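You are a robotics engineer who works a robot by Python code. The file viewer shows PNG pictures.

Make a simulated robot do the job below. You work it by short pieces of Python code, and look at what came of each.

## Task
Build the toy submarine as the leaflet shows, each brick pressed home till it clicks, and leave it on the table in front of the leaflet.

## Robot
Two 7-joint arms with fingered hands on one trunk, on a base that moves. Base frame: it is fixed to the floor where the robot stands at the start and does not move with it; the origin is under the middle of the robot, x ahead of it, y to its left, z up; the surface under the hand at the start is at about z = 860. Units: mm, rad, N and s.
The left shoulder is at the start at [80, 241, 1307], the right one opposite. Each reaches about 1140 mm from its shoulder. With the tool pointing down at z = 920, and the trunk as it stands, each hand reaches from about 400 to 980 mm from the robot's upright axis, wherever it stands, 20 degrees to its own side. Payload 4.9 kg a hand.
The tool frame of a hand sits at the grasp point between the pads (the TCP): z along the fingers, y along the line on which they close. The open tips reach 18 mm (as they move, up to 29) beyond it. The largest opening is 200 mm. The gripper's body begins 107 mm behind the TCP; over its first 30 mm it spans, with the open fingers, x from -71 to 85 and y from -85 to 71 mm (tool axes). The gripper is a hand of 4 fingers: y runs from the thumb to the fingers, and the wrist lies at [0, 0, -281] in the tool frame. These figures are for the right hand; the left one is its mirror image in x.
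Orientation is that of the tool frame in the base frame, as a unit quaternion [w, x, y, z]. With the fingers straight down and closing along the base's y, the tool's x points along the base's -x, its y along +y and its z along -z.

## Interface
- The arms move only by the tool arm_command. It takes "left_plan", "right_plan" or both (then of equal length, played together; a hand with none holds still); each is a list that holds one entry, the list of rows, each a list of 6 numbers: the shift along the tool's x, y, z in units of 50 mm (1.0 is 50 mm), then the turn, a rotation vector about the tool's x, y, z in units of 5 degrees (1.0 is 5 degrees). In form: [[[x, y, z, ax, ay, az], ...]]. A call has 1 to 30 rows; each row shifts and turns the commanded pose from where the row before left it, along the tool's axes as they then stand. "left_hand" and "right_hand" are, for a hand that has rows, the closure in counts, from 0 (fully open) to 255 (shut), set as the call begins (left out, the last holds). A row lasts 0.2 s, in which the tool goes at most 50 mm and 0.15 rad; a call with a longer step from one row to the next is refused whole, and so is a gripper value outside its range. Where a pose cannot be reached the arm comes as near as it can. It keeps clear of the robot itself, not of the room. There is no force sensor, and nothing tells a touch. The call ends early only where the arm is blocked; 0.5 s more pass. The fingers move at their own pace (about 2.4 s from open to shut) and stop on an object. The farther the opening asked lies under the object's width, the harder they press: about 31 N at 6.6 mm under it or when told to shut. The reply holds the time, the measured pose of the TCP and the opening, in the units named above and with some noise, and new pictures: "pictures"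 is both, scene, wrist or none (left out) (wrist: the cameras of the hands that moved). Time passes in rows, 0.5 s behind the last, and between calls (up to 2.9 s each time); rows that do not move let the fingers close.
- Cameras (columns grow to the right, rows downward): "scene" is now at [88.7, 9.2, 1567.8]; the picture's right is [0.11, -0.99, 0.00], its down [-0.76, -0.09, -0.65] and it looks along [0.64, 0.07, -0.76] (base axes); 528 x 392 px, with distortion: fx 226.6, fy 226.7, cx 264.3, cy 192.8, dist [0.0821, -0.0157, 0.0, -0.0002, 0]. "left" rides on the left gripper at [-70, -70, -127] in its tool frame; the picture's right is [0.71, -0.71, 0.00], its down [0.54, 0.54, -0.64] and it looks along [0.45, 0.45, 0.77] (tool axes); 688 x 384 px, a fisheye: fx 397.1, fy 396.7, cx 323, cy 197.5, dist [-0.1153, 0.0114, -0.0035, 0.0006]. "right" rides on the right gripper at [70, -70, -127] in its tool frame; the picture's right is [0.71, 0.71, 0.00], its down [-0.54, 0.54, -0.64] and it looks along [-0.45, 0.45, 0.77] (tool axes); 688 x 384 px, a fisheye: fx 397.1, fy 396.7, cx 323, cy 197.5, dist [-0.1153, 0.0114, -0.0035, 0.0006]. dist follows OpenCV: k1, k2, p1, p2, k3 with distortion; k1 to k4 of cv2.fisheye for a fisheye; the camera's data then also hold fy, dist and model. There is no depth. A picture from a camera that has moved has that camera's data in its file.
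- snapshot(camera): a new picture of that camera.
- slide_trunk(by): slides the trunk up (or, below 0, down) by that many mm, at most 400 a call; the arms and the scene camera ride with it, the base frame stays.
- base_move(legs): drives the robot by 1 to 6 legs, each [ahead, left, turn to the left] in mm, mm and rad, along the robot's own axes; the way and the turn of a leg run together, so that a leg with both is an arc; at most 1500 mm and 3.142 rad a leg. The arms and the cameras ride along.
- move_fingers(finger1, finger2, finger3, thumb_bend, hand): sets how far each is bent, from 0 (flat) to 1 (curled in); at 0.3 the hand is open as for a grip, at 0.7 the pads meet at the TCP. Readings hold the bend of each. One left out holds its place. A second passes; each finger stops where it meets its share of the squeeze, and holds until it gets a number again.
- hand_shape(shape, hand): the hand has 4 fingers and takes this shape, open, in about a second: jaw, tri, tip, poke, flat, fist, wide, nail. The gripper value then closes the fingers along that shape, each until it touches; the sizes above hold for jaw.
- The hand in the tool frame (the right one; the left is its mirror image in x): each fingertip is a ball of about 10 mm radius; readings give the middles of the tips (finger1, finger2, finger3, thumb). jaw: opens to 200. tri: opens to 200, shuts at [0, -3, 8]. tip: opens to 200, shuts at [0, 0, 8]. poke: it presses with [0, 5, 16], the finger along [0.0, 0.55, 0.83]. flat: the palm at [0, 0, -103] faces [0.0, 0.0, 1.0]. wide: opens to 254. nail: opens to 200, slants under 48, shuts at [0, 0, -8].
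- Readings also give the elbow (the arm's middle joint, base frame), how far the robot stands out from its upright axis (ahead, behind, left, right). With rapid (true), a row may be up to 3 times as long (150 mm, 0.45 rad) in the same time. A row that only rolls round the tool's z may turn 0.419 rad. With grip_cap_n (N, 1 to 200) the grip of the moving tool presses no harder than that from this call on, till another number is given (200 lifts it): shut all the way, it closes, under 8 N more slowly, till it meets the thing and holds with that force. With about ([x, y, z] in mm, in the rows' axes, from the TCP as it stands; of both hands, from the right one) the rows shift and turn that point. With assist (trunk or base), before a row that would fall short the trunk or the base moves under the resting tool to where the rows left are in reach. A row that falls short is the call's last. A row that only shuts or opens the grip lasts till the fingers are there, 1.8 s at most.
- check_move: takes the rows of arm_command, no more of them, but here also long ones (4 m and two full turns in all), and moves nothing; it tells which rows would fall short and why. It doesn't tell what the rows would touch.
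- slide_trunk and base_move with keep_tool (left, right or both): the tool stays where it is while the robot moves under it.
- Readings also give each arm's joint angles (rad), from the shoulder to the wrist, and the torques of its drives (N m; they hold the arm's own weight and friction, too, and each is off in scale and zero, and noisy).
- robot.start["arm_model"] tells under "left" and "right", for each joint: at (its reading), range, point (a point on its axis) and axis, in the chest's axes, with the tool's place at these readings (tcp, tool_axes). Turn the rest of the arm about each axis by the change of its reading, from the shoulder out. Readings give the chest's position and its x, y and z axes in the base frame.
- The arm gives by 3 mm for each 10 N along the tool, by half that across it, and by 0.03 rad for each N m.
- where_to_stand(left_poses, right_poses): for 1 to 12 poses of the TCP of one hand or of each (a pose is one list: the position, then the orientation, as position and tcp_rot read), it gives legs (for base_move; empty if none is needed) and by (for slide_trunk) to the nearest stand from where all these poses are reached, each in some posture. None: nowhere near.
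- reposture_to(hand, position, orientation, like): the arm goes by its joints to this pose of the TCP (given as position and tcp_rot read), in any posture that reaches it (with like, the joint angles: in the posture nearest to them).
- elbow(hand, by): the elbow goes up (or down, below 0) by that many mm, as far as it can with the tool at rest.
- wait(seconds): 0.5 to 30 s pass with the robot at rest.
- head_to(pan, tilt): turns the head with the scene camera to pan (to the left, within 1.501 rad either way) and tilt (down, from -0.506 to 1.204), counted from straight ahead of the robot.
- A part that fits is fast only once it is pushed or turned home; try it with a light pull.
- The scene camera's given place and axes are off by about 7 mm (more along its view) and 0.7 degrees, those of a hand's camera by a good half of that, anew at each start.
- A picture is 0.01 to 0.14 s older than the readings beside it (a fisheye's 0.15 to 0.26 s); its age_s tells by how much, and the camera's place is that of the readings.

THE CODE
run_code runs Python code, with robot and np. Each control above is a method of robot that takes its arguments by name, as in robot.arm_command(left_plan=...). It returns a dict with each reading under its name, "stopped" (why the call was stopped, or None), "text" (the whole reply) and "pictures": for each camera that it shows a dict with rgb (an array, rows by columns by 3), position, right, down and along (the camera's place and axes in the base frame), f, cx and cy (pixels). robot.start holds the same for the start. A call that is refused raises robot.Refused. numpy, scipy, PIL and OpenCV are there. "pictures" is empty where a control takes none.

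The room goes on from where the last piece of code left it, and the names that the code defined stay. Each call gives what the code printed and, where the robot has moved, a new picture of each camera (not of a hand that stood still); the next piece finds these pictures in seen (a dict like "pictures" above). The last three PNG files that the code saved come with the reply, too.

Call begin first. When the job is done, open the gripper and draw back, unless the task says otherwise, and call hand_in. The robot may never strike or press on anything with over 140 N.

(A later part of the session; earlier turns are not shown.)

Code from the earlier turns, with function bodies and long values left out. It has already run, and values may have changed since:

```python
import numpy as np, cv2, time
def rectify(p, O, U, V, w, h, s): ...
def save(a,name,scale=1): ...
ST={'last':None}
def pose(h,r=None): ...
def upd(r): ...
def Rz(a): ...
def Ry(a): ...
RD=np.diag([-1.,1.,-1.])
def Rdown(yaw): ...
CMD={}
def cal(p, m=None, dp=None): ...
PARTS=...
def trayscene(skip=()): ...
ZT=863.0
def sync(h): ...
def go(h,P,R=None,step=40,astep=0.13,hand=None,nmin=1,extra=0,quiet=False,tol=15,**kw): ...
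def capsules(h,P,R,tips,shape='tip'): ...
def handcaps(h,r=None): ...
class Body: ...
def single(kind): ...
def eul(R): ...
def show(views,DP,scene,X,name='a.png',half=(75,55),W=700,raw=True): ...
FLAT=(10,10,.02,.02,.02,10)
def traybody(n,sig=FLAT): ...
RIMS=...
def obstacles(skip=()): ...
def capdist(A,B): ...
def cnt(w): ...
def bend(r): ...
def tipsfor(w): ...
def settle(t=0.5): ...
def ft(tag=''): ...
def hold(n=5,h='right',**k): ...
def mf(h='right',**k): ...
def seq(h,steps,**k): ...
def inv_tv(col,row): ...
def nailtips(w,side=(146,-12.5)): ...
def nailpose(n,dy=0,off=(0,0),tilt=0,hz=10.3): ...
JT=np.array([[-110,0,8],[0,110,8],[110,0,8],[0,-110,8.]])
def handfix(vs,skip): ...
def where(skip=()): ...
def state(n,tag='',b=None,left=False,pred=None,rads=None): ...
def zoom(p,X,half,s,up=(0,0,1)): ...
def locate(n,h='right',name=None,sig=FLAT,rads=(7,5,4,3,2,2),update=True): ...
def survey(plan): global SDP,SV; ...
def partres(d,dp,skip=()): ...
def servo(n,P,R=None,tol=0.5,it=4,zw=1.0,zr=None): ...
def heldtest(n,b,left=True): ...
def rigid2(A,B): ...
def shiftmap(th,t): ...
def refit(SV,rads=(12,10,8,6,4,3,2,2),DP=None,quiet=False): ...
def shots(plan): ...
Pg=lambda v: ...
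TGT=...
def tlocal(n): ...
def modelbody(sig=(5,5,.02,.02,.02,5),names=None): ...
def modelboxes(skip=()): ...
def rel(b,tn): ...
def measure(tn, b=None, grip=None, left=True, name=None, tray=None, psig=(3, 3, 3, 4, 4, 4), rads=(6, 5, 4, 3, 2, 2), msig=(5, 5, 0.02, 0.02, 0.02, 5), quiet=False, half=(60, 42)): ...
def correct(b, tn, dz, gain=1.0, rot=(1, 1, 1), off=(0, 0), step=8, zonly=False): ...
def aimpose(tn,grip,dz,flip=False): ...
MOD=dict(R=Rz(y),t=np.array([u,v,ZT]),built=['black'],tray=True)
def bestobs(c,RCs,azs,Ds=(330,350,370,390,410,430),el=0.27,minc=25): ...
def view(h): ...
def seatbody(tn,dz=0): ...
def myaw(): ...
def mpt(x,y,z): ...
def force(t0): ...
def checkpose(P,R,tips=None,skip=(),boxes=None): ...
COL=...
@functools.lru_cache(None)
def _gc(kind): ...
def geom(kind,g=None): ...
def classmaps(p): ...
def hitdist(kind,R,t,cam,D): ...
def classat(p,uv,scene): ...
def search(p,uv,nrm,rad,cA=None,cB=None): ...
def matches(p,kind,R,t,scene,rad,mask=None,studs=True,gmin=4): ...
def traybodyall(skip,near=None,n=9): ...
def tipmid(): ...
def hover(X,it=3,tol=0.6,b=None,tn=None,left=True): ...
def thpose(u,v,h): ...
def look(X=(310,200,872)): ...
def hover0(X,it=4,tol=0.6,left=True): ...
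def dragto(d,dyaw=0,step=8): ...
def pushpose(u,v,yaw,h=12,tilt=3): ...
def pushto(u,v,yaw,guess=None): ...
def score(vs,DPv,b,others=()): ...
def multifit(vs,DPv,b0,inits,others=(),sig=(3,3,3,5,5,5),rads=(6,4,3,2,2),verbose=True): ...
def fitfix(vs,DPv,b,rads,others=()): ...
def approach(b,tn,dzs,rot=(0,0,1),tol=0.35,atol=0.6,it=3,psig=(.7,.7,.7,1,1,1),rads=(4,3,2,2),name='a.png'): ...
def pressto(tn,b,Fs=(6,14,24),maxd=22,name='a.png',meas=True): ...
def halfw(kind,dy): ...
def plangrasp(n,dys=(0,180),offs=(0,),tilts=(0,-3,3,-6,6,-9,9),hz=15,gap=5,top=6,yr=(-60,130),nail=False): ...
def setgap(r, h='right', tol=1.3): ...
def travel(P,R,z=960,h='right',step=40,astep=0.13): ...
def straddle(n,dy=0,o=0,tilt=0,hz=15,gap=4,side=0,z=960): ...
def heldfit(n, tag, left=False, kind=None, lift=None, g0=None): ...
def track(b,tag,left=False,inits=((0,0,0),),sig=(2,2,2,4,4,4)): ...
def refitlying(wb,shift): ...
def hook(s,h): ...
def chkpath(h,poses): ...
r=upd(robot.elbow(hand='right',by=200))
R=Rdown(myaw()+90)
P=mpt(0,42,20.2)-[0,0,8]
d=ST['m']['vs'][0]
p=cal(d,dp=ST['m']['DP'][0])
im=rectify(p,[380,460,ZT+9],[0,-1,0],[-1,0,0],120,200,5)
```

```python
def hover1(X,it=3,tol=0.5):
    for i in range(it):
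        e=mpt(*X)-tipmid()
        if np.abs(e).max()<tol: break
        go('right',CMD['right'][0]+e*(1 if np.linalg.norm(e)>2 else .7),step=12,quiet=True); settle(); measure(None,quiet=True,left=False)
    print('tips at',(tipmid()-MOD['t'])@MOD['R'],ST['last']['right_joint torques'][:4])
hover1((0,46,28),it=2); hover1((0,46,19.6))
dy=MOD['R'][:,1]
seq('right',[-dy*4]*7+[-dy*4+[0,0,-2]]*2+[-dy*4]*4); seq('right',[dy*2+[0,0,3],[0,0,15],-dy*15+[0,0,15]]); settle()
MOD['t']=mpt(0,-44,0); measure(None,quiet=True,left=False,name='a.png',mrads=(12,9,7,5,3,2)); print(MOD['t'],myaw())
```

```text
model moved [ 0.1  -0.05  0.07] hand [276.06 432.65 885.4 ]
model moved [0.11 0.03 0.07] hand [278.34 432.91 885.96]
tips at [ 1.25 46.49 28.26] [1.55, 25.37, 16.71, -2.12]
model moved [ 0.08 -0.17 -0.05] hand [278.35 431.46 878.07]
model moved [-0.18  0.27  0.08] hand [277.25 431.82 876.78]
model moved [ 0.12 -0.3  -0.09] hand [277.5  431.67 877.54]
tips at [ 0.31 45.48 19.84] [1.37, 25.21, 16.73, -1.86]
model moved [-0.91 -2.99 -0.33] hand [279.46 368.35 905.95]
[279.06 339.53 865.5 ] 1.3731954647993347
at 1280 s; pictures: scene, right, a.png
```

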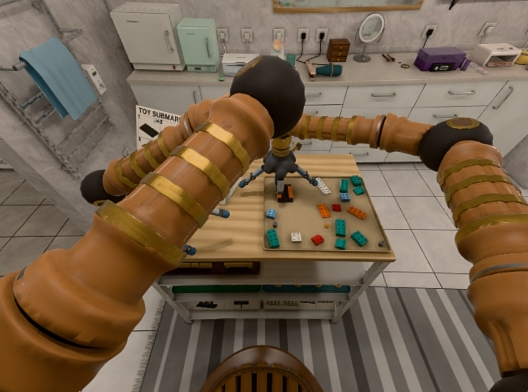

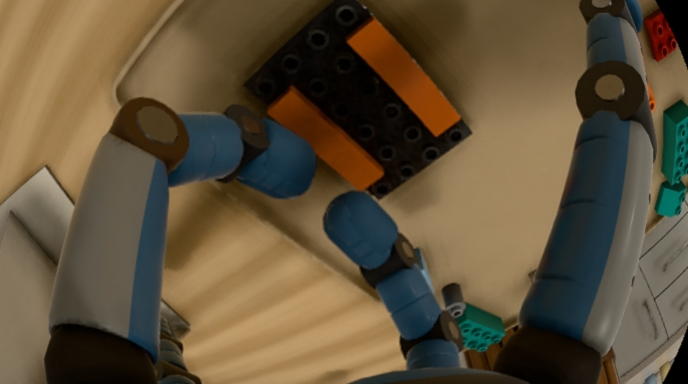

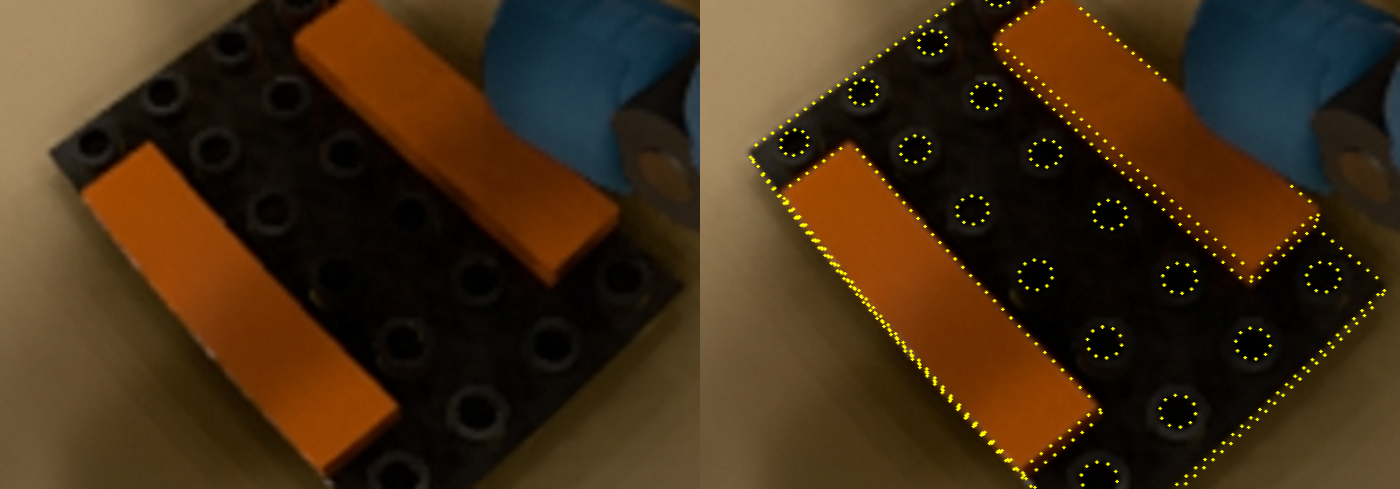

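```python
seq('right',[[0,0,30],[0,0,20]]); hold(10,hand=cnt(120))
SV=shots([(290,130,960,70),(290,110,960,0),(120,110,960,0)])
DP=refit(SV,rads=(7,5,4,3,2,2),quiet=True)
src='''
TAB={'table':(np.eye(3),np.array([266,440,760.]),np.array([274,450,100.]))}
FLOOR={'floor':(np.eye(3),np.array([196.5,212,860.]),np.array([180,214,5.5]))}
def nailcaps(P,R,r,side):
    out=[]; Z=np.array([0,0,1.])
    for i,e in enumerate(([1,0,0],[0,1,0],[-1,0,0],[0,-1,0])):
        e=np.array(e,float)
        if i%2: pts=[(53,-115),(r+50,-53),(r+26,-18),(r,-8)]
        else: s,z=side; pts=[(53,-115),(100.7-(146-s)*.3,-65.2+(146-s)*.3),(126.5-(146-s)*.65,-33+(146-s)*.55),(s,z)]
        Q=[P+R@(e*a+Z*b) for a,b in pts]
        out+=[(Q[0],Q[1],13.),(Q[1],Q[2],11.),(Q[2],Q[3],10.5)]
    return out
def fclear(caps,B):
    res=[]
    for f in range(4):
        X=np.vstack([a+np.linspace(0,1,10)[:,None]*(b-a) for a,b,r in caps[3*f:3*f+3]]); Rr=np.repeat([c[2] for c in caps[3*f:3*f+3]],10); best=(99,'')
        for nm,(R,c,hs) in B.items():
            if np.linalg.norm(c[:2]-X[-1,:2])>hs.max()*1.5+130: continue
            q=np.abs((X-c)@R)-hs; d=(np.linalg.norm(np.maximum(q,0),axis=1)+np.minimum(q.max(1),0)-Rr).min()
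            if d<best[0]: best=(round(float(d),1),nm)
        res.append(best)
    return res
def nailclear(P,R,hw,B,gap=4):
    a=fclear(nailcaps(P,R,hw+9.4+gap,(146,-12.5)),B); b=fclear(nailcaps(P,R,hw+7,(132,-2.5)),B); fl=fclear(nailcaps(P,R,hw+7,(132,-2.5)),{**FLOOR,**TAB})
    return [min(x,y) for x,y in zip(a,b)],(fl[0][0],fl[2][0])
def plannail(n,dys=(0,180),offs=(0,-5,5),tilts=(0,-2,2,-4,4,-7,7,-10,10,-14,14),hz=13.5,gap=4,top=2,yr=(-150,130),at=None,skip=()):
    old=list(PARTS[n])
    if at is not None: PARTS[n][1:]=at
    k,u,v,y=PARTS[n]; B={**obstacles([n]+list(skip)),**(modelboxes() if MOD['tray'] else {})}; out=[]
    for dy in dys:
        yw=(y+dy-yr[0])%360+yr[0]
        if yw>yr[1]: continue
        for o in offs:
            for t in tilts:
                P,R=nailpose(n,dy,(Rz(dy)@[o,0,0])[:2],t,hz=hz); c,fl=nailclear(P,R,halfw(k,dy),B,gap)
                out.append((round(min(min(c)[0],min(fl)+3.5,4)-abs(t)*.1-abs(o)*.1,1),dy,round(yw),o,t,c,fl))
    PARTS[n]=old; out.sort(key=lambda x:-x[0])
    for x in out[:top]: print(n,x)
    return out[0]
def traymap(name='a.png',caps=(),s=2.2):
    W,H=int(520*s),int(470*s); im=np.full((H,W,3),235,np.uint8); f=lambda X:np.c_[(470-X[:,1])*s,(420-X[:,0])*s].astype(np.int32)
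    col={'black':(30,30,30),'orange':(240,120,0),'teal':(0,150,130),'blue':(110,170,240),'white':(255,255,255),'red':(210,20,20),'grey':(130,130,130),'yellow':(240,200,0)}
    for g in range(0,450,50): cv2.line(im,*map(tuple,f(np.array([[g,-50],[g,470]]))),(215,215,215)); cv2.line(im,*map(tuple,f(np.array([[-50,g],[420,g]]))),(215,215,215)); cv2.putText(im,str(g),tuple(f(np.array([[g,468]]))[0]),0,.4,(0,0,0)); cv2.putText(im,str(g),tuple(f(np.array([[-45,g]]))[0]),0,.4,(0,0,0))
    for nm,(R,c,hs) in {**obstacles(),**(modelboxes() if MOD['tray'] else {})}.items():
        if nm=='leaflet': continue
        X=np.array([c+R@(hs*[a,b,0]) for a,b in ((1,1),(1,-1),(-1,-1),(-1,1))]); k=PARTS[nm][0] if nm in PARTS else TGT[nm[1:]][0] if nm[0]=='M' else None
        cv2.fillPoly(im,[f(X)],col[COL[k]] if k else (150,120,80)); cv2.polylines(im,[f(X)],True,(0,0,0),1)
        if nm in PARTS:
            cv2.putText(im,nm,tuple(f(c[None])[0]+[-22,4]),0,.45,(0,0,0),1)
            if k in('slope','rsl'): cv2.arrowedLine(im,*map(tuple,f(np.array([c,c+R[:,0]*24]))),(0,0,255),1)
    for a,b,r in caps:
        if min(a[2],b[2])-r<ZT+26: cv2.line(im,*map(tuple,f(np.array([a,b]))),(120,0,160),2); cv2.circle(im,tuple(f(b[None])[0]),int(r*s),(120,0,160),1)
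    save(im,name)
'''
open('h23.py','w').write(src); exec(src)
for n in ('t24A','t24B','t24C','t23A','t23B'): plannail(n,top=1)
for n in ('blueA','blueB'): plannail(n,dys=(0,90,180,270),offs=(0,),top=1)
traymap()
```

```text
orB [180.55  67.92  49.58] [ 0.32 -0.77  0.03]
greyA [116.8  385.27   0.  ] [-0.25  0.71  0.  ]
blueB [251.03  97.89   2.35] [ 0.53 -0.63 -0.23]
t24C [314.65  86.29 -17.17] [2.16 1.55 4.08]
t23B [346.14  28.98   5.37] [ 0.44 -0.28 -1.98]
wplate [321.02 177.73  20.84] [ 0.66 -0.35  0.06]
t24A (-6.1, 0, 13, 0, -4, [(61.0, 'rimN'), (-5.7, 'rimL'), (-2.4, 'rimL'), (-1.1, 'white')], (44.1, 6.7))
t24B (-5.0, 0, -11, 5, -4, [(13.5, 'rimN'), (-4.0, 'yellow'), (-4.1, 'blueB'), (-2.6, 't23A')], (0.4, 6.7))
t24C (-11.8, 0, -17, 5, 0, [(-9.7, 'rplate'), (18.8, 'wplate'), (48.1, 't23B'), (-11.3, 'tslB')], (-2.5, 3.0))
t23A (-0.9, 0, 31, -5, -14, [(42.5, 'rimN'), (1.0, 'tslA'), (22.2, 'orA'), (20.9, 'greyB')], (25.4, 29.6))
t23B (-11.7, 0, 5, 5, 0, [(6.0, 'rimR'), (-11.2, 't24C'), (79.7, 'rimF'), (-5.8, 'rimR')], (-2.5, 3.0))
blueA (1.7, 90, 72, 0, 2, [(39.1, 'rslope'), (5.8, 'rimL'), (70.8, 'rimL'), (9.3, 'Mblack')], (2.1, -1.6))
blueB (-3.8, 0, 2, 0, -2, [(3.7, 't23A'), (19.4, 'rplate'), (-2.0, 'rimF'), (5.1, 'tslB')], (-7.1, 3.7))
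at 1292 s; pictures: scene, right, a.png
```

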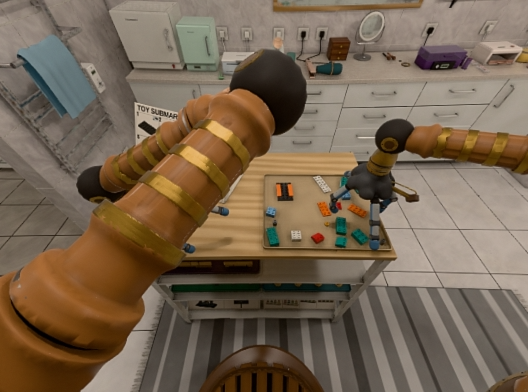

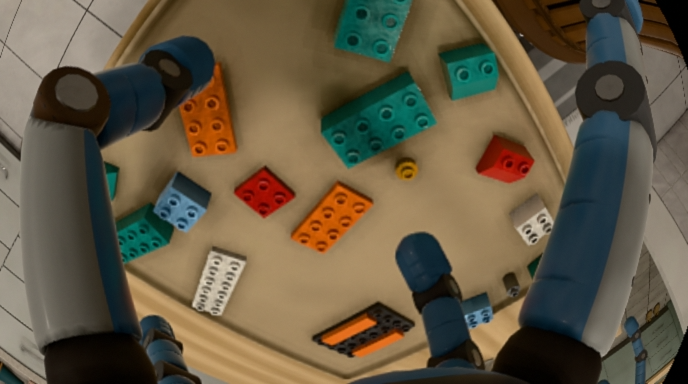

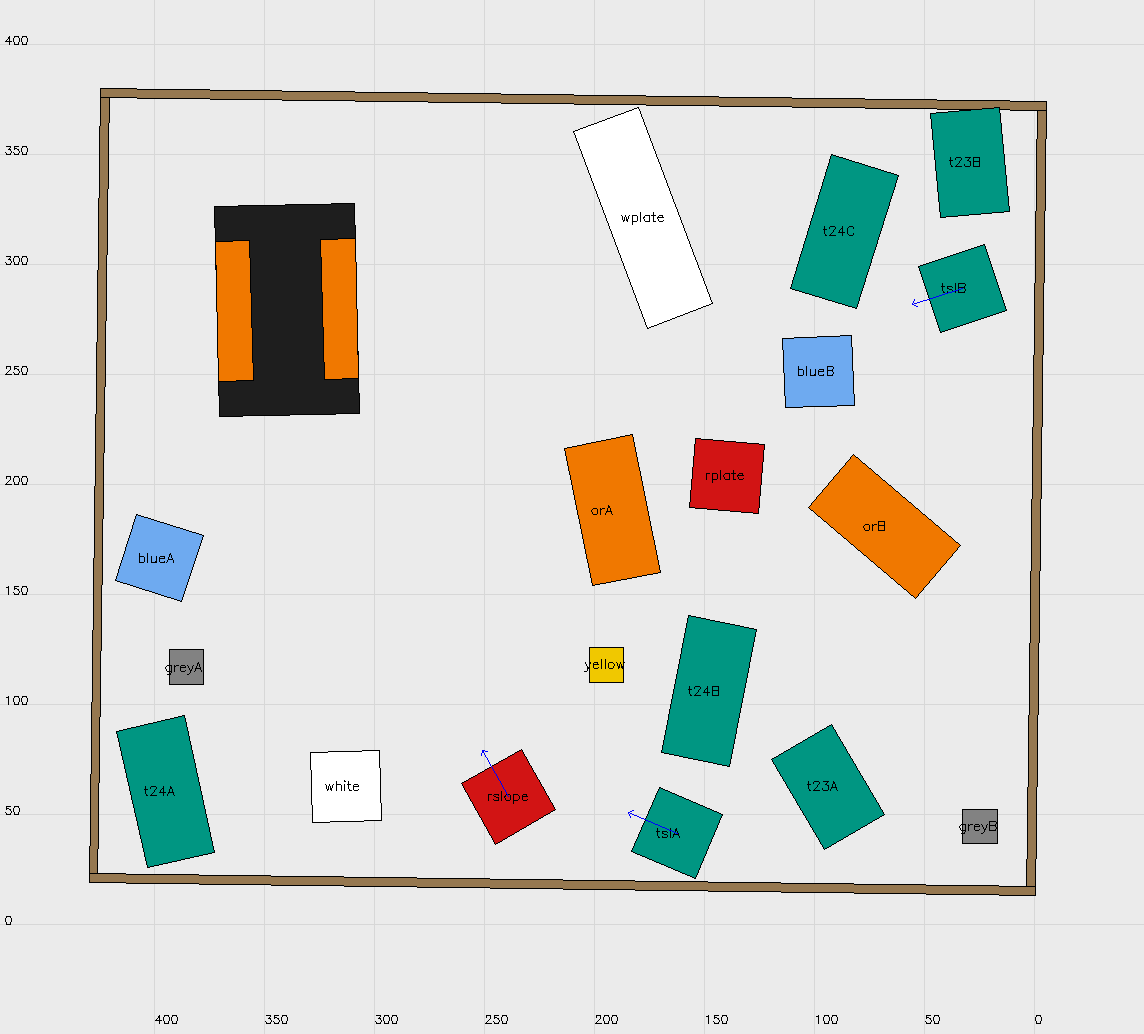

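```python
src='''
def pusher(kind='one'):
    if CMD['right'][0][2]<945: go('right',CMD['right'][0]*[1,1,0]+[0,0,950],quiet=True,step=25)
    if ST['last']['right_shape']!='fingers' or ST.get('slant',True):
        hold(1,grip_cap_n=200); upd(robot.hand_shape(shape='tip',hand='right')); ST['slant']=False
    if kind=='one': mf(finger1=0,finger2=0,finger3=0,thumb_bend=.69)
    else: mf(finger1=0,finger3=0,finger2=bend(kind),thumb_bend=bend(kind))
    settle(1.5); ST['push']=kind; print('pusher',ST['last']['right_fingertips'])
def ppose(u,v,h,yaw):
    t=np.array(ST['last']['right_fingertips']); c=t[3] if ST['push']=='one' else (t[1]+t[3])/2
    R=Rdown(yaw); return np.array([u,v,ZT+h])-R@c,R
def pcheck(pts,skip=()):
    tips=np.array(ST['last']['right_fingertips'])
    for i,w in enumerate(pts):
        P,R=ppose(*w); C=[(a,b,r-1.5) for a,b,r in capsules('right',P,R,tips)]
        print(w,fclear(C,{**obstacles(skip if i else ()),**(modelboxes() if MOD['tray'] else {})}),'left',round(capdist(handcaps('left'),C)))
def shove(pts,back=(0,0),step=4,up=32):
    P,R=ppose(*pts[0]); hi=max(10,38-pts[0][2])
    travel(P+[-3,0,hi+12],R,z=max(925,P[2]+hi+12)); servo(None,P+[0,0,hi],R,it=2,tol=.7); servo(None,P,R,it=2,tol=.7); off=CMD['right'][0]-P
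    for w in pts[1:]:
        P,R=ppose(*w); go('right',P+off,R,step=step,astep=.04,quiet=True)
    seq('right',[[back[0],back[1],1],[0,0,10],[0,0,up-10]]); settle()
def relocate(n,guess,spread=5,ang=(0,-7,7),name='a.png',views=None):
    k=PARTS[n][0]; vs=views or [view('right')]; DPv=handfix(vs,[n]); oth=trayscene([n]); best=None
    rnd=k in('rb','rp')
    for du,dv in ((0,0),(spread,0),(-spread,0),(0,spread),(0,-spread)):
        for a in ((0,) if rnd else ang):
            bb=Body(single(k),Rz(guess[2]+a),[guess[0]+du,guess[1]+dv,ZT],FLAT,n); fitfix(vs,DPv,bb,(9,6,4,3,2),oth); sc=score(vs,DPv,bb,oth)
            if best is None or sc>best[0]: best=(sc,bb)
    b=best[1]; PARTS[n][1:]=[b.t[0],b.t[1],0. if rnd else eul(b.R)[2]]; print(n,'score %.0f'%best[0],np.array(PARTS[n][1:]),'misfit',{a:round(x,1) for a,x in partres(vs[0],DPv[0]).items() if x>.7})
    if name: show(vs,DPv,trayscene(),b.t,name)
'''
open('h24.py','w').write(src); exec(src)
pusher('one')
c=np.array(PARTS['t24B'][1:3]); M=Rz(PARTS['t24B'][3])[:2,:2]; s0=c+M@[24,-30]; s1=c+M@[24,-25.2+11]
pts=[(*s0,17,-11),(*s1,17,-11)]; pcheck(pts,['t24B'])
shove(pts,back=(0,-3),step=3); go('right',CMD['right'][0]+[-15,10,10],quiet=True); settle()
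relocate('t24B',(107,153,1)); plannail('t24B',hz=14.5)
```

```text
pusher [[140.1, -0.2, -10.0], [0.2, 140.3, -9.6], [-139.7, -0.4, -9.3], [0.1, -12.4, 8.1]]
(np.float64(123.53054795286518), np.float64(113.60290897602844), 17, -11) [(22.0, 'tslA'), (53.5, 'orA'), (0.2, 'blueB'), (3.7, 't24B')] left 289
(np.float64(126.62032418068378), np.float64(129.09785275979246), 17, -11) [(22.0, 'tslA'), (65.3, 'orA'), (0.2, 'blueB'), (32.3, 't23A')] left 276
servo 1 true-P [ 0.29  0.24 -0.96] [1.0, 19.47, 16.64, -0.43] misfit {}
servo 1 true-P [ 0.63 -0.1   1.35] [1.11, 19.87, 16.54, -0.08] misfit {}
t24B score 86 [105.66 155.43  -2.71] misfit {}
t24B (-2.2, 0, -3, -5, 0, [(25.9, 'tslA'), (-1.7, 'yellow'), (-1.3, 'rplate'), (-0.8, 't23A')], (16.8, -1.5))
t24B (-2.4, 0, -3, -5, -2, [(24.8, 'tslA'), (-1.7, 'yellow'), (1.2, 'rplate'), (-1.2, 't23A')], (14.3, 3.1))
at 1305 s; pictures: scene, right, a.png
```

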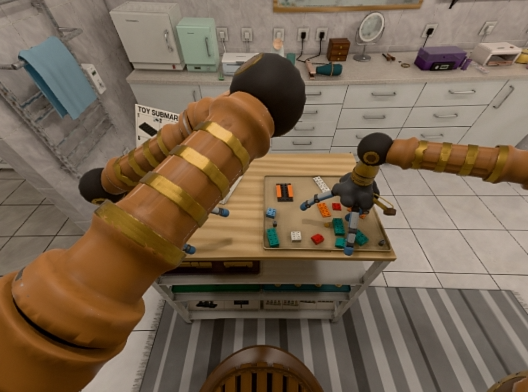

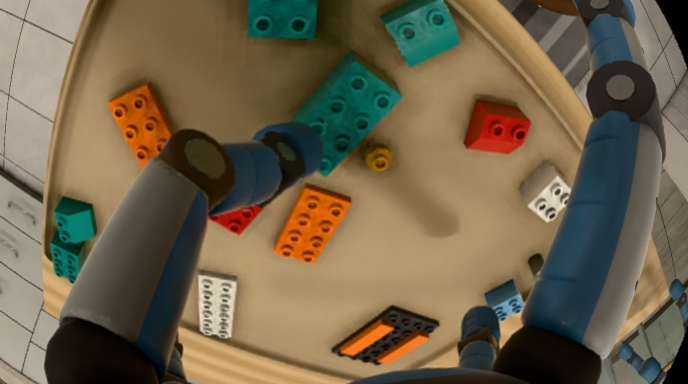

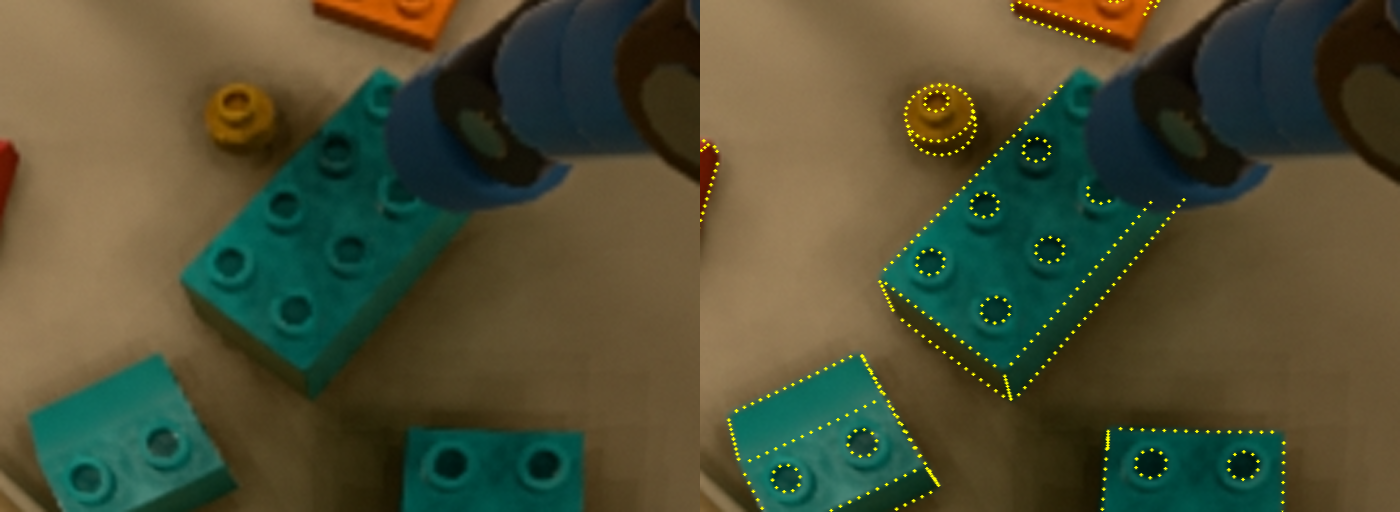

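```python
src='''
def nailshape(w):
    if CMD['right'][0][2]<945: go('right',CMD['right'][0]*[1,1,0]+[0,0,950],quiet=True,step=25)
    if ST['last']['right_shape']!='nail': upd(robot.hand_shape(shape='nail',hand='right')); hold(15,hand=cnt(w),grip_cap_n=200)
    else: hold(5,hand=cnt(w),grip_cap_n=200)
    ST['slant']=True
def nailset(n,dy=0,o=0,tilt=0,hz=14.5,gap=4,z=945):
    k=PARTS[n][0]; w=2*halfw(k,dy); of=(Rz(dy)@[o,0,0])[:2]; nailshape(w+2*gap)
    P,R=nailpose(n,dy,of,tilt,hz); travel(P+[-2,0,45],R,z); settle(); locate(n)
    t=np.array(ST['last']['right_fingertips']); P,R=nailpose(n,dy,of,tilt,hz); P=P-R@[0,(t[1,1]+t[3,1])/2,0]
    servo(n,P+[0,0,max(8,36-hz)],R,it=2,tol=.7,zw=.3); servo(n,P,R,it=3,tol=.6)
    ST['R0g']=None; b=track(traybody(n),'open',sig=(1,1,.3,.5,.5,2)); ST['R0g']=b.grip[1]; ST['w']=w; return b
def nailclose(b,cap=3,under=10,lift=6,rows=6):
    hold(rows,hand=cnt(ST['w']-under),grip_cap_n=cap); b=track(b,'pinch'); ft()
    seq('right',[[0,0,lift/2]]*2); b=track(b,'up'); return b
'''
open('h25.py','w').write(src); exec(src)
RCs=[nailcaps(mpt(x,0,16+dz),Rdown(myaw()),25,(146,-12.5))+capsules('right',mpt(x,0,16+dz),Rdown(myaw()),JT)[-2:] for dz in (0,40) for x in (-32,32)]
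Po,Ro=bestobs(mpt(0,0,15),RCs,(60,55,65,50,70),Ds=(350,370,390,410,430))
go('left',Po+[0,0,10],Ro,quiet=True); go('left',Po,Ro,quiet=True)
IM=[]; b=nailset('t24B',0,-4,-3); b=nailclose(b)
settle(2); b=track(b,'wait'); save(np.vstack([np.hstack(IM[:2]),np.hstack(IM[2:])]),'a.png',1.3)
```

```text
obs 60 410 91 89.5 889
fit {('r0', 't24B'): (157, 0.17), ('r0', 'tray'): (771, 0.21)}
t24B at [105.66 155.38 865.5 ] [-0.   -0.   -2.71] moved [-0.   -0.05 -0.  ] | hand -cmd [0.73 1.38 0.35] dp [-0.64 -1.21  0.34 -0.08  0.02  0.03]
servo 1 true-P [-0.25  0.17 -0.49] [1.05, 18.63, 16.05, 0.3] misfit {}
servo 1 true-P [-0.16 -0.05  0.2 ] [0.78, 18.27, 15.74, 0.92] misfit {}
open t 1322.6 sc 87 z -0.0 in tool [-3.36 -0.17  6.92] rot 0 tips [28.6 -7.7] [-29.1  -7.6] ball h 14.3 J [18.27, 15.74]
pinch t 1324.7 sc 79 z -0.0 in tool [-3.49 -0.62  8.15] rot [ 0.14 -0.06 -0.19] tips [23.2 -8.4] [-24.5  -8.8] ball h 16.5 J [17.96, 14.55]
 1324.7 nail 29.5 [0.14, 0.71, 0.15, 0.59] [[132.6, 0.0, -3.2], [-1.0, 23.2, -8.4], [-131.7, -0.3, -3.1], [0.0, -24.5, -8.8]]
up t 1325.6 sc 76 z -0.3 in tool [-2.5  -0.87 13.79] rot [-0.09 -0.08 -0.09] tips [22.1 -9.6] [-22.8  -8.3] ball h 22.3 J [18.27, 14.41]
wait t 1327.6 sc 69 z -0.2 in tool [-3.17 -0.91 13.91] rot [-0.1  -0.08 -0.03] tips [22.1 -9.6] [-22.8  -8.3] ball h 22.5 J [17.96, 14.41]
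at 1328 s; pictures: scene, right, left, a.png
```

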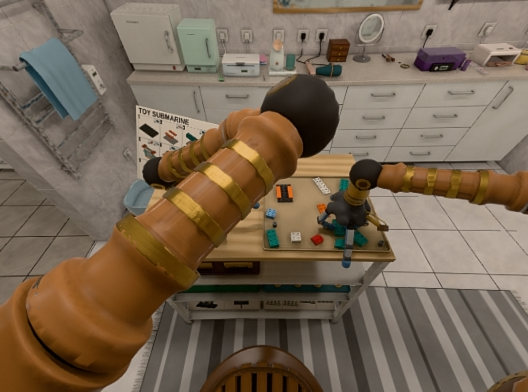

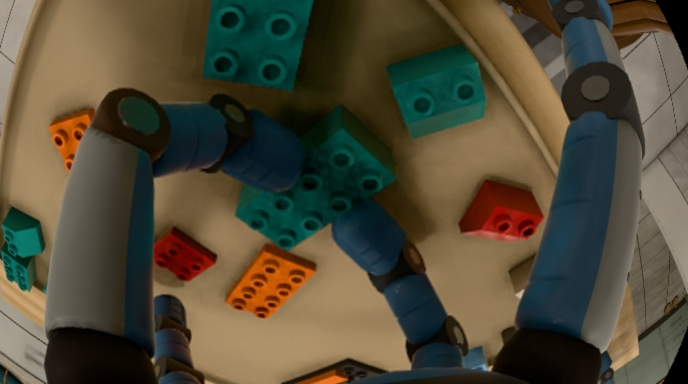

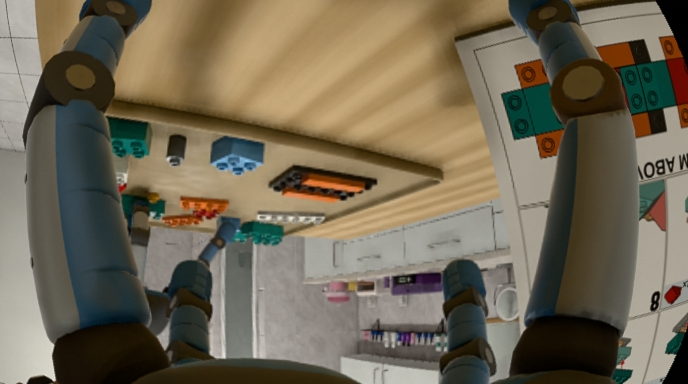

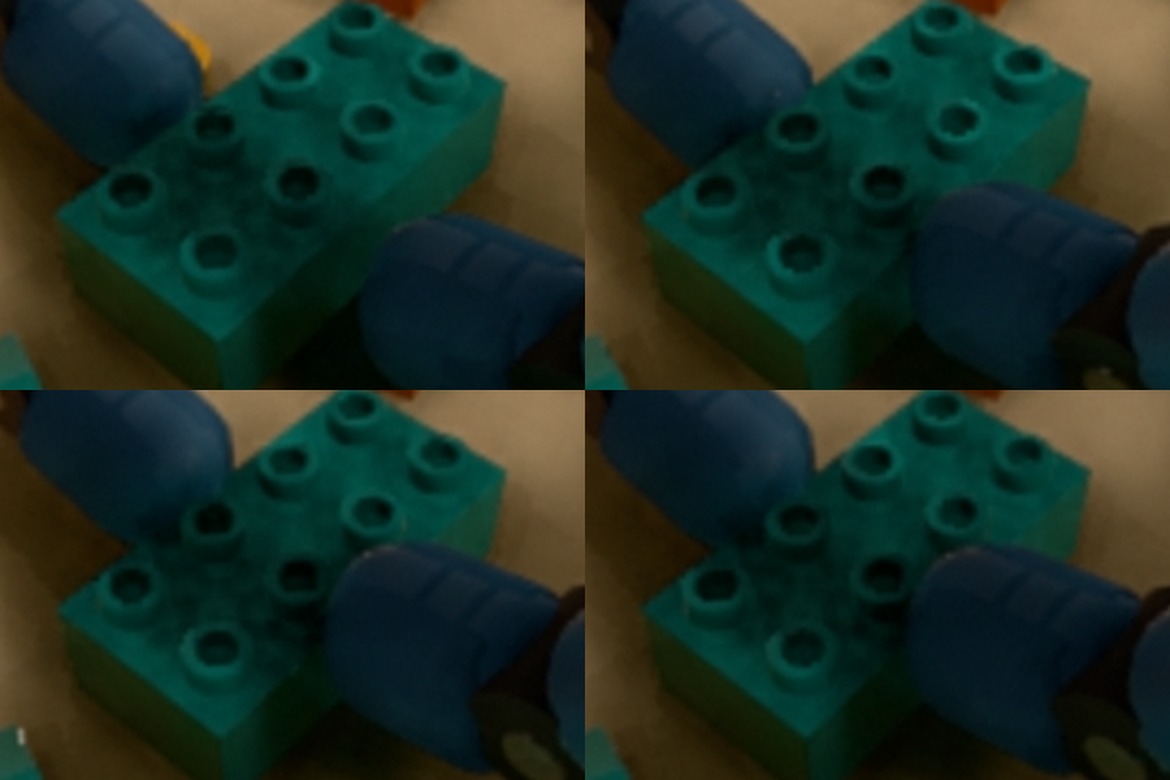

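```python
hold(4,hand=cnt(39),grip_cap_n=200); settle(); locate('t24B')
def nailagain(n,dy=0,o=0,tilt=0,hz=11):
    of=(Rz(dy)@[o,0,0])[:2]; t=np.array(ST['last']['right_fingertips']); P,R=nailpose(n,dy,of,tilt,hz); P=P-R@[0,(t[1,1]+t[3,1])/2,0]
    servo(n,P+[0,0,6],R,it=2,tol=.7,zw=.3); servo(n,P,R,it=3,tol=.6)
    ST['R0g']=None; b=track(traybody(n),'open',sig=(1,1,.3,.5,.5,2)); ST['R0g']=b.grip[1]; return b
IM=[]; b=nailagain('t24B',0,-4,-3,10.5); b=nailclose(b,cap=5,under=12)
settle(1); b=track(b,'wait'); save(np.vstack([np.hstack(IM[:2]),np.hstack(IM[2:])]),'a.png',1.3)
```

```text
fit {('r0', 't24B'): (174, 0.19), ('r0', 'tray'): (583, 0.22)}
t24B at [105.47 155.44 865.5 ] [ 0.  -0.  -2.7] moved [-0.19  0.05  0.01] | hand -cmd [ 0.28  2.09 -0.19] dp [-0.55 -1.55  1.17 -0.09 -0.01  0.1 ]
servo 1 true-P [-0.26 -0.2  -0.42] [1.15, 18.77, 15.92, 0.88] misfit {}
servo 2 true-P [ 0.65  0.09 -0.18] [0.97, 18.67, 15.78, 0.78] misfit {}
open t 1333.9 sc 76 z 0.0 in tool [-2.86  0.01  2.47] rot 0 tips [29.2 -7.9] [-28.8  -7.9] ball h 10.2 J [18.67, 15.78]
pinch t 1336.3 sc 72 z 0.1 in tool [-3.47 -0.69  3.73] rot [-0.05  0.03  0.08] tips [22.  -8.6] [-22.8  -8. ] ball h 11.9 J [17.3, 14.16]
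 1336.3 nail 26.5 [0.22, 0.71, 0.17, 0.6] [[121.5, -0.3, 4.7], [0.3, 22.0, -8.6], [-126.4, 0.3, 2.5], [0.1, -22.8, -8.0]]
up t 1336.9 sc 76 z 0.8 in tool [-4.07 -0.56  5.97] rot [ 0.39 -0.15 -0.08] tips [22.2 -7.3] [-21.9  -7.3] ball h 13.9 J [18.73, 15.96]
wait t 1337.9 sc 79 z 2.4 in tool [-4.03 -0.58  5.98] rot [ 0.66 -0.13 -0.08] tips [22.2 -7.3] [-21.9  -7.3] ball h 15.4 J [18.43, 15.79]
at 1338 s; pictures: scene, right, a.png
```

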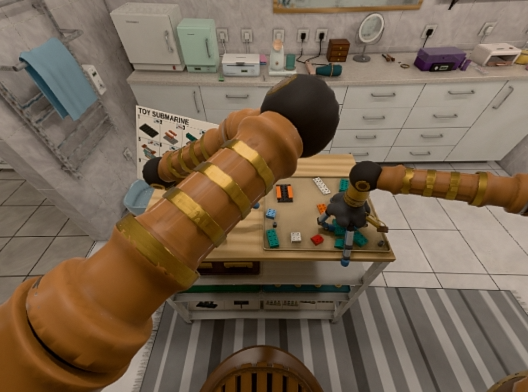

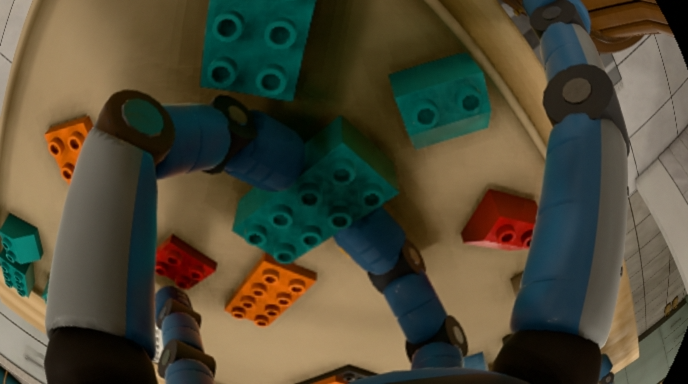

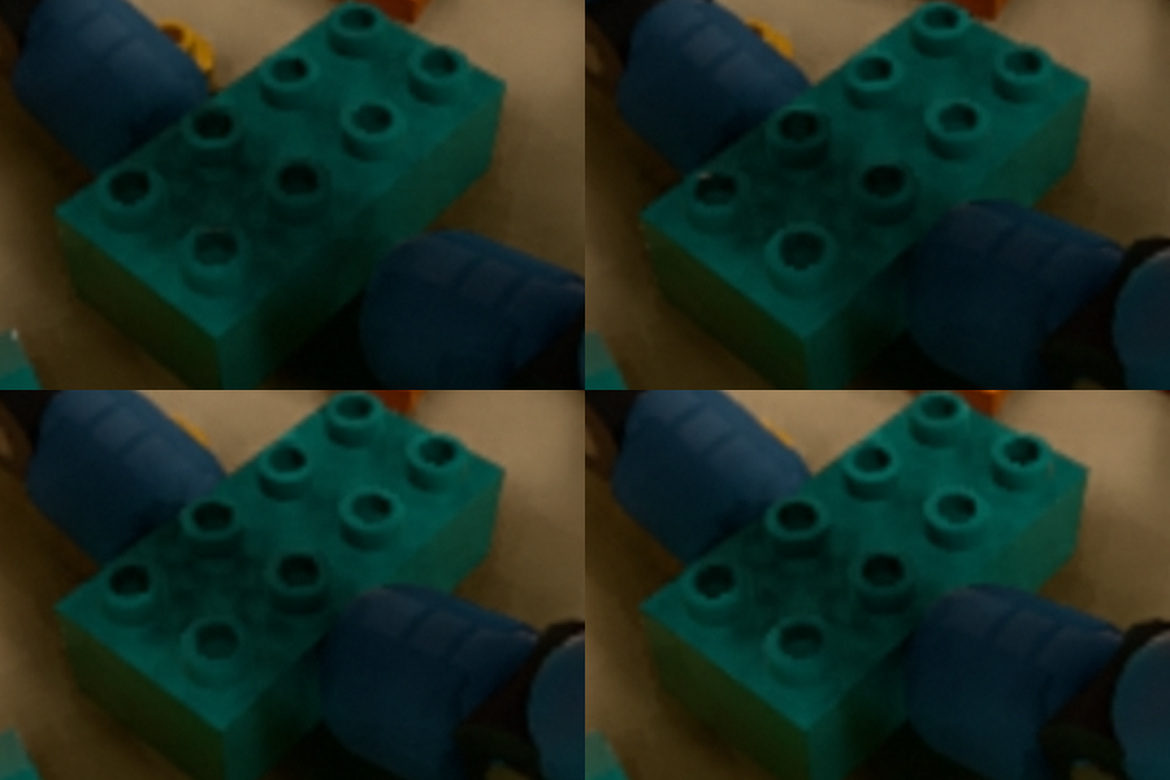

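```python
IM=[]
seq('right',[[0,0,5],[0,0,8]]); b=track(b,'up'); settle(2); b=track(b,'wait')
del PARTS['t24B']
def placecheck(tn,grip,dz=4.5,flips=(False,True),hw=15.8):
    for fl in flips:
        P,R=aimpose(tn,grip,dz,fl); t=np.array(ST['last']['right_fingertips']); B={**obstacles(),**modelboxes(),**TAB,**(FLOOR if MOD['tray'] else {})}
        print(tn,fl,eul(R@RD),[fclear(nailcaps(P,R,r,s),B) for r,s in ((t[1,1],(t[0,0],t[0,2])),(hw+14,(140,-10)))])
for tn in ('hullR','hullF'): placecheck(tn,b.grip,flips=(False,))
```

```text
up t 1338.7 sc 76 z 14.5 in tool [-4.06 -0.52  6.01] rot [ 0.61 -0.16 -0.11] tips [22.2 -7.3] [-21.9  -7.3] ball h 27.5 J [18.18, 15.81]
wait t 1340.7 sc 82 z 16.1 in tool [-4.05 -0.53  6.01] rot [ 0.65 -0.14 -0.12] tips [22.2 -7.3] [-21.9  -7.3] ball h 29.2 J [18.68, 15.98]
hullR False [ 0.75 -2.92  1.3 ] [[(-4.1, 'floor'), (2.6, 'MtileL'), (3.7, 'rimF'), (2.1, 'MtileR')], [(9.1, 'floor'), (2.7, 'MtileL'), (14.4, 'rimF'), (2.0, 'MtileR')]]
hullF False [ 0.75 -2.92  1.3 ] [[(-4.1, 'floor'), (1.7, 'MtileL'), (13.8, 'table'), (1.1, 'MtileR')], [(9.1, 'floor'), (1.8, 'MtileL'), (28.8, 'table'), (1.0, 'MtileR')]]
at 1341 s; pictures: scene, right
```

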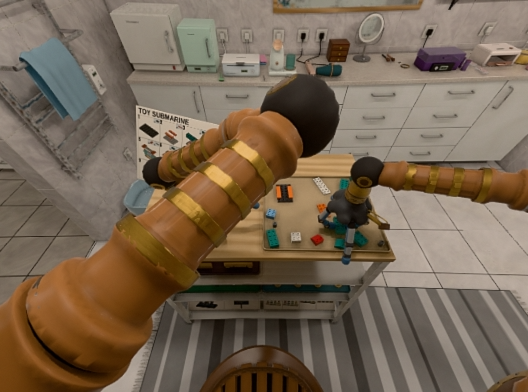

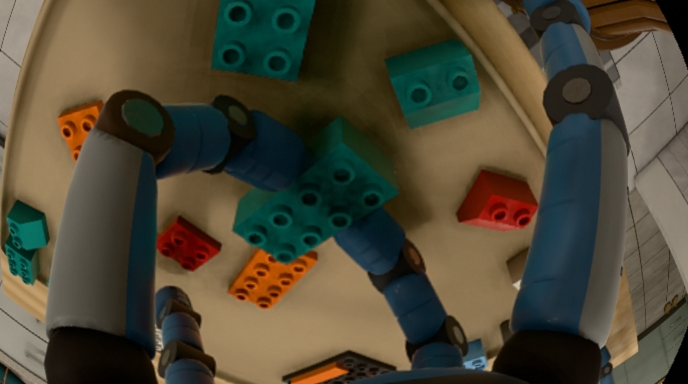

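```python
seq('right',[[0,0,-5],[0,0,-5]]); IM=[]
for i in range(3):
    mf(finger1=0,finger3=0); settle(1); b=track(b,'side%d'%i); ft()
```

```text
side0 t 1343.4 sc 74 z 5.4 in tool [-4.11 -0.71  6.28] rot [ 0.89 -0.18 -0.07] tips [22.2 -7.3] [-21.9  -7.3] ball h 18.7 J [18.42, 15.92]
 1343.4 fingers 110.4 [0.21, 0.71, 0.16, 0.6] [[122.7, 0.0, 1.4], [-0.2, 22.2, -7.3], [-129.9, 0.2, -0.2], [0.3, -21.9, -7.3]]
side1 t 1345.3 sc 78 z 5.5 in tool [-4.05 -0.76  6.21] rot [ 0.89 -0.16 -0.07] tips [22.2 -7.3] [-21.9  -7.3] ball h 18.7 J [18.5, 15.71]
 1345.3 fingers 117.3 [0.16, 0.71, 0.15, 0.6] [[130.4, -0.1, -1.5], [-0.2, 22.2, -7.3], [-130.8, 0.1, -2.4], [0.3, -21.9, -7.3]]
side2 t 1347.2 sc 79 z 5.4 in tool [-4.07 -0.74  6.25] rot [ 0.92 -0.16 -0.08] tips [22.2 -7.3] [-21.9  -7.3] ball h 18.7 J [18.5, 16.06]
 1347.2 fingers 121.3 [0.13, 0.71, 0.14, 0.6] [[134.3, -0.2, -6.1], [-0.2, 22.2, -7.3], [-133.2, 0.4, -4.3], [0.3, -21.9, -7.3]]
at 1347 s; pictures: scene, right
```

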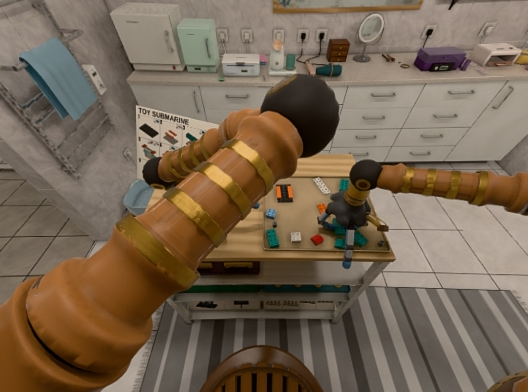

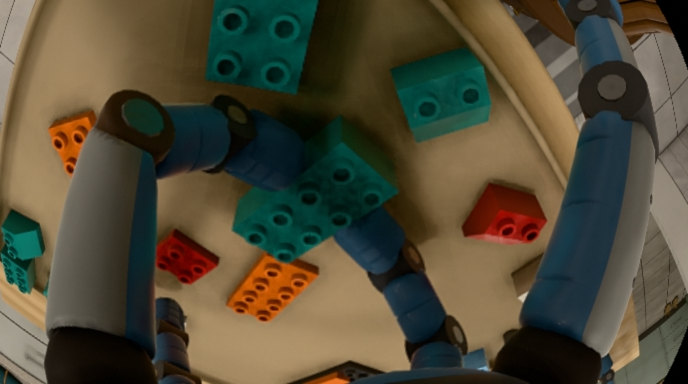

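```python
src='''
def carry(tn,grip,dz=14,flip=False,zc=42,off=None,step=25):
    P,R=aimpose(tn,grip,dz,flip); off=ST.get('off',np.array([-1,-1,1.])) if off is None else off
    z=max(ZT+zc-grip[0][2]*-1*0+grip[0][2],P[2]+10)+off[2]; P0=CMD['right'][0]
    if P0[2]<z-1: go('right',[P0[0],P0[1],z],step=15,quiet=True)
    go('right',[P[0]+off[0],P[1]+off[1],z],R,step=step,astep=.1,quiet=True); go('right',P+off,R,step=10,quiet=True); settle()
    b=measure(tn,grip=grip,quiet=True,psig=(1,1,1,1.5,1.5,1.5),rads=(4,3,2,2),name='a.png',half=(70,48)); ST['off']=CMD['right'][0]-ST['m']['P']; return b
def approach(b,tn,dzs,rot=(1,1,1),tol=0.4,atol=0.7,it=3,psig=(.5,.5,.5,.7,.7,.7),rads=(4,3,2,2),name='a.png'):
    for dz in dzs:
        for i in range(it):
            t,e=rel(b,tn)
            if i and np.abs(t[:2]).max()<tol and abs(t[2]-dz)<0.8 and np.abs(e*rot).max()<atol: break
            correct(b,tn,dz,gain=1.0 if (i==0 and np.abs(t[:2]).max()>1) or abs(t[2]-dz)>1.5 else .6,rot=np.array(rot)*(1 if np.abs(e).max()>.8 else .5),step=4); settle()
            b=measure(tn,grip=b.grip,quiet=True,psig=psig,rads=rads,name=name,half=(70,48))
    return b
'''
open('h26.py','w').write(src); exec(src)
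b=carry('hullR',b.grip); b=approach(b,'hullR',(9,6.2))
```

```text
hullR off [-0.76  1.71 15.38] ang [-0.48 -0.39  0.24] | in tool [-4.05 -1.06  6.11] | model moved [0.38 0.57 0.  ] | J [22.8, 17.4] cmd z-true -0.2
hullR off [-0.57 -0.54  8.04] ang [-0.41  0.05  0.25] | in tool [-4.   -1.08  6.03] | model moved [ 0.03  0.09 -0.05] | J [22.73, 17.81] cmd z-true 0.8
hullR off [-0.6   0.03  8.6 ] ang [ 0.14 -0.07 -0.31] | in tool [-3.99 -1.11  6.03] | model moved [-0.02 -0.03  0.04] | J [22.6, 17.33] cmd z-true 0.8
hullR off [-0.22 -0.25  9.2 ] ang [ 0.13 -0.11 -0.31] | in tool [-4.04 -1.09  6.06] | model moved [-0.04  0.03 -0.02] | J [22.37, 17.69] cmd z-true 0.4
hullR off [ 0.24 -0.04  6.17] ang [ 0.25 -0.21  0.09] | in tool [-3.96 -1.16  5.97] | model moved [ 0.23 -0.09  0.07] | J [22.48, 17.58] cmd z-true 0.6
at 1357 s; pictures: scene, right, a.png
```

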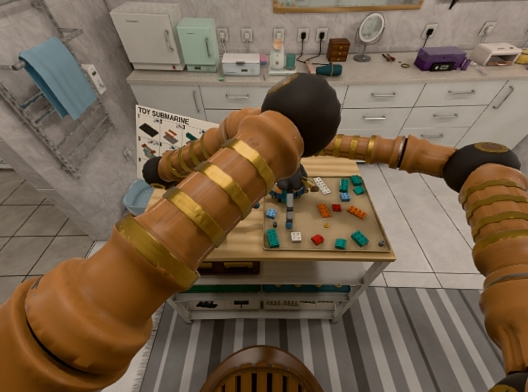

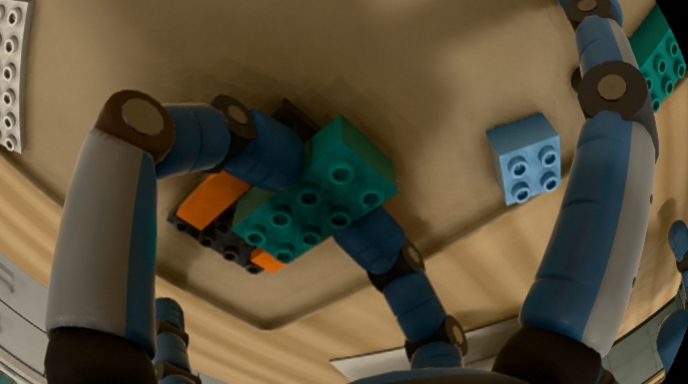

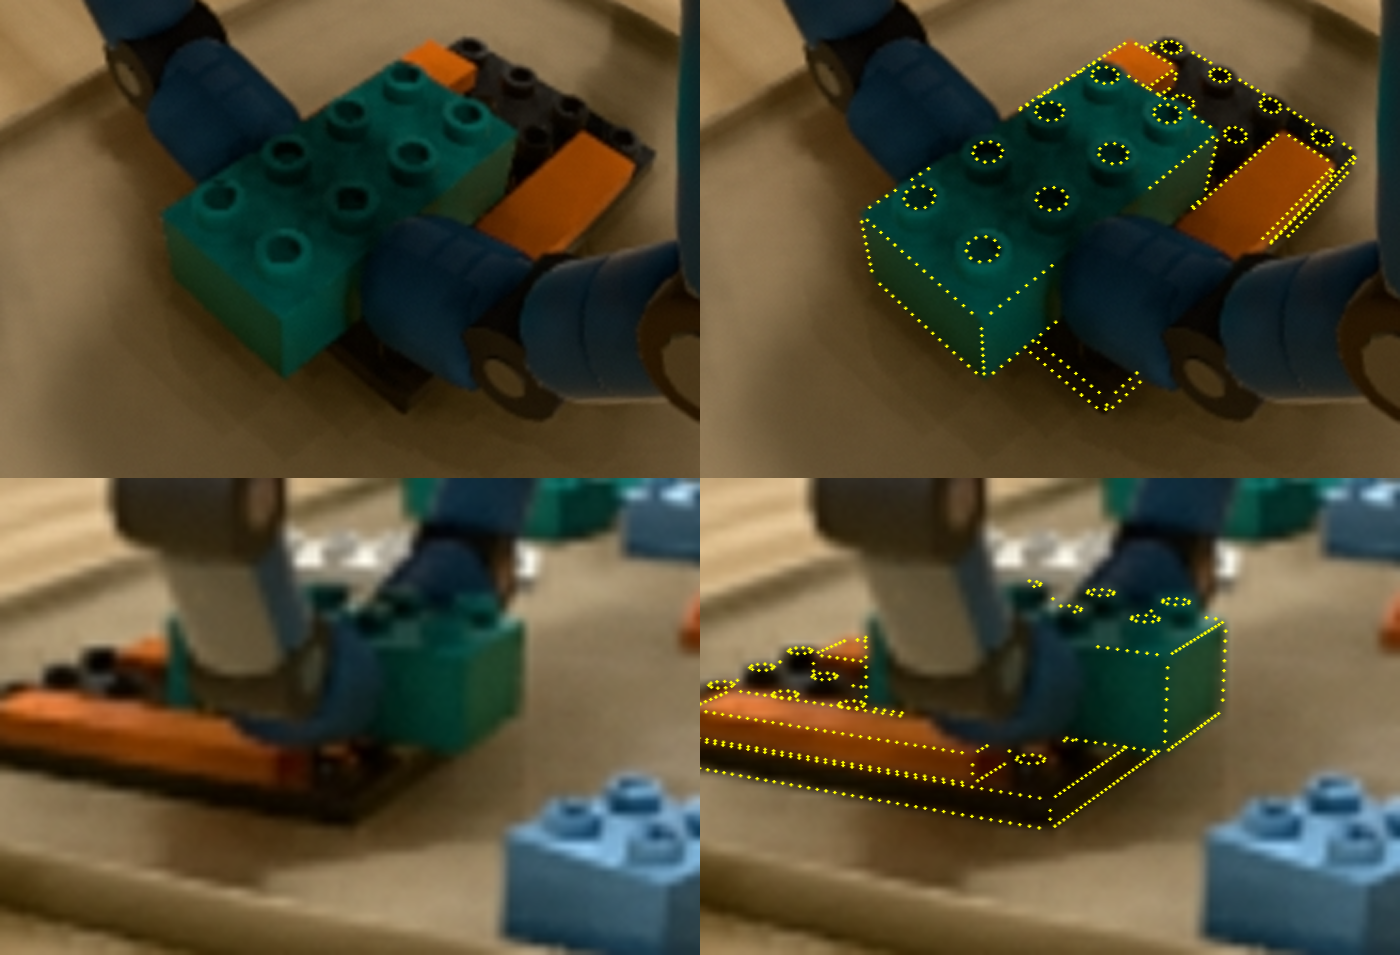

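```python
def setdown(b,tn,dz=3.4,w=41,up=14):
    t,e=rel(b,tn); seq('right',[MOD['R']@[-t[0]*.3,-t[1]*.3,(dz-t[2])/2]]*2)
    b=measure(tn,grip=b.grip,quiet=True,psig=(.7,.7,1,1,1,1),rads=(4,3,2,2))
    hold(3,hand=cnt(w),grip_cap_n=200); ft(); seq('right',[[0,0,3],[0,0,up-3]]); settle()
    return measure(tn,b=b,quiet=True,psig=(1,1,1,2,2,2),rads=(5,4,3,2,2),name='a.png',half=(70,48))
b=setdown(b,'hullR')
```

```text
hullR off [-0.5   0.13  3.27] ang [-3.25 -2.63  0.47] | in tool [-4.76 -2.6   6.21] | model moved [ 1.41 -0.86  0.07] | J [22.16, 16.69] cmd z-true 0.4
 1359.8 nail 40.7 [0.0, 0.67, 0.0, 0.57] [[146.1, 0.0, -12.8], [-0.6, 30.6, -8.8], [-143.3, -0.3, -10.8], [0.4, -29.6, -7.7]]
hullR off [-0.25 -0.22  2.93] ang [-5.94 -3.33  0.09] | in tool [-4.52 -4.14 20.77] | model moved [ 0.34 -0.04 -0.26] | J [22.19, 17.3] cmd z-true 0.2
at 1361 s; pictures: scene, right, a.png
```

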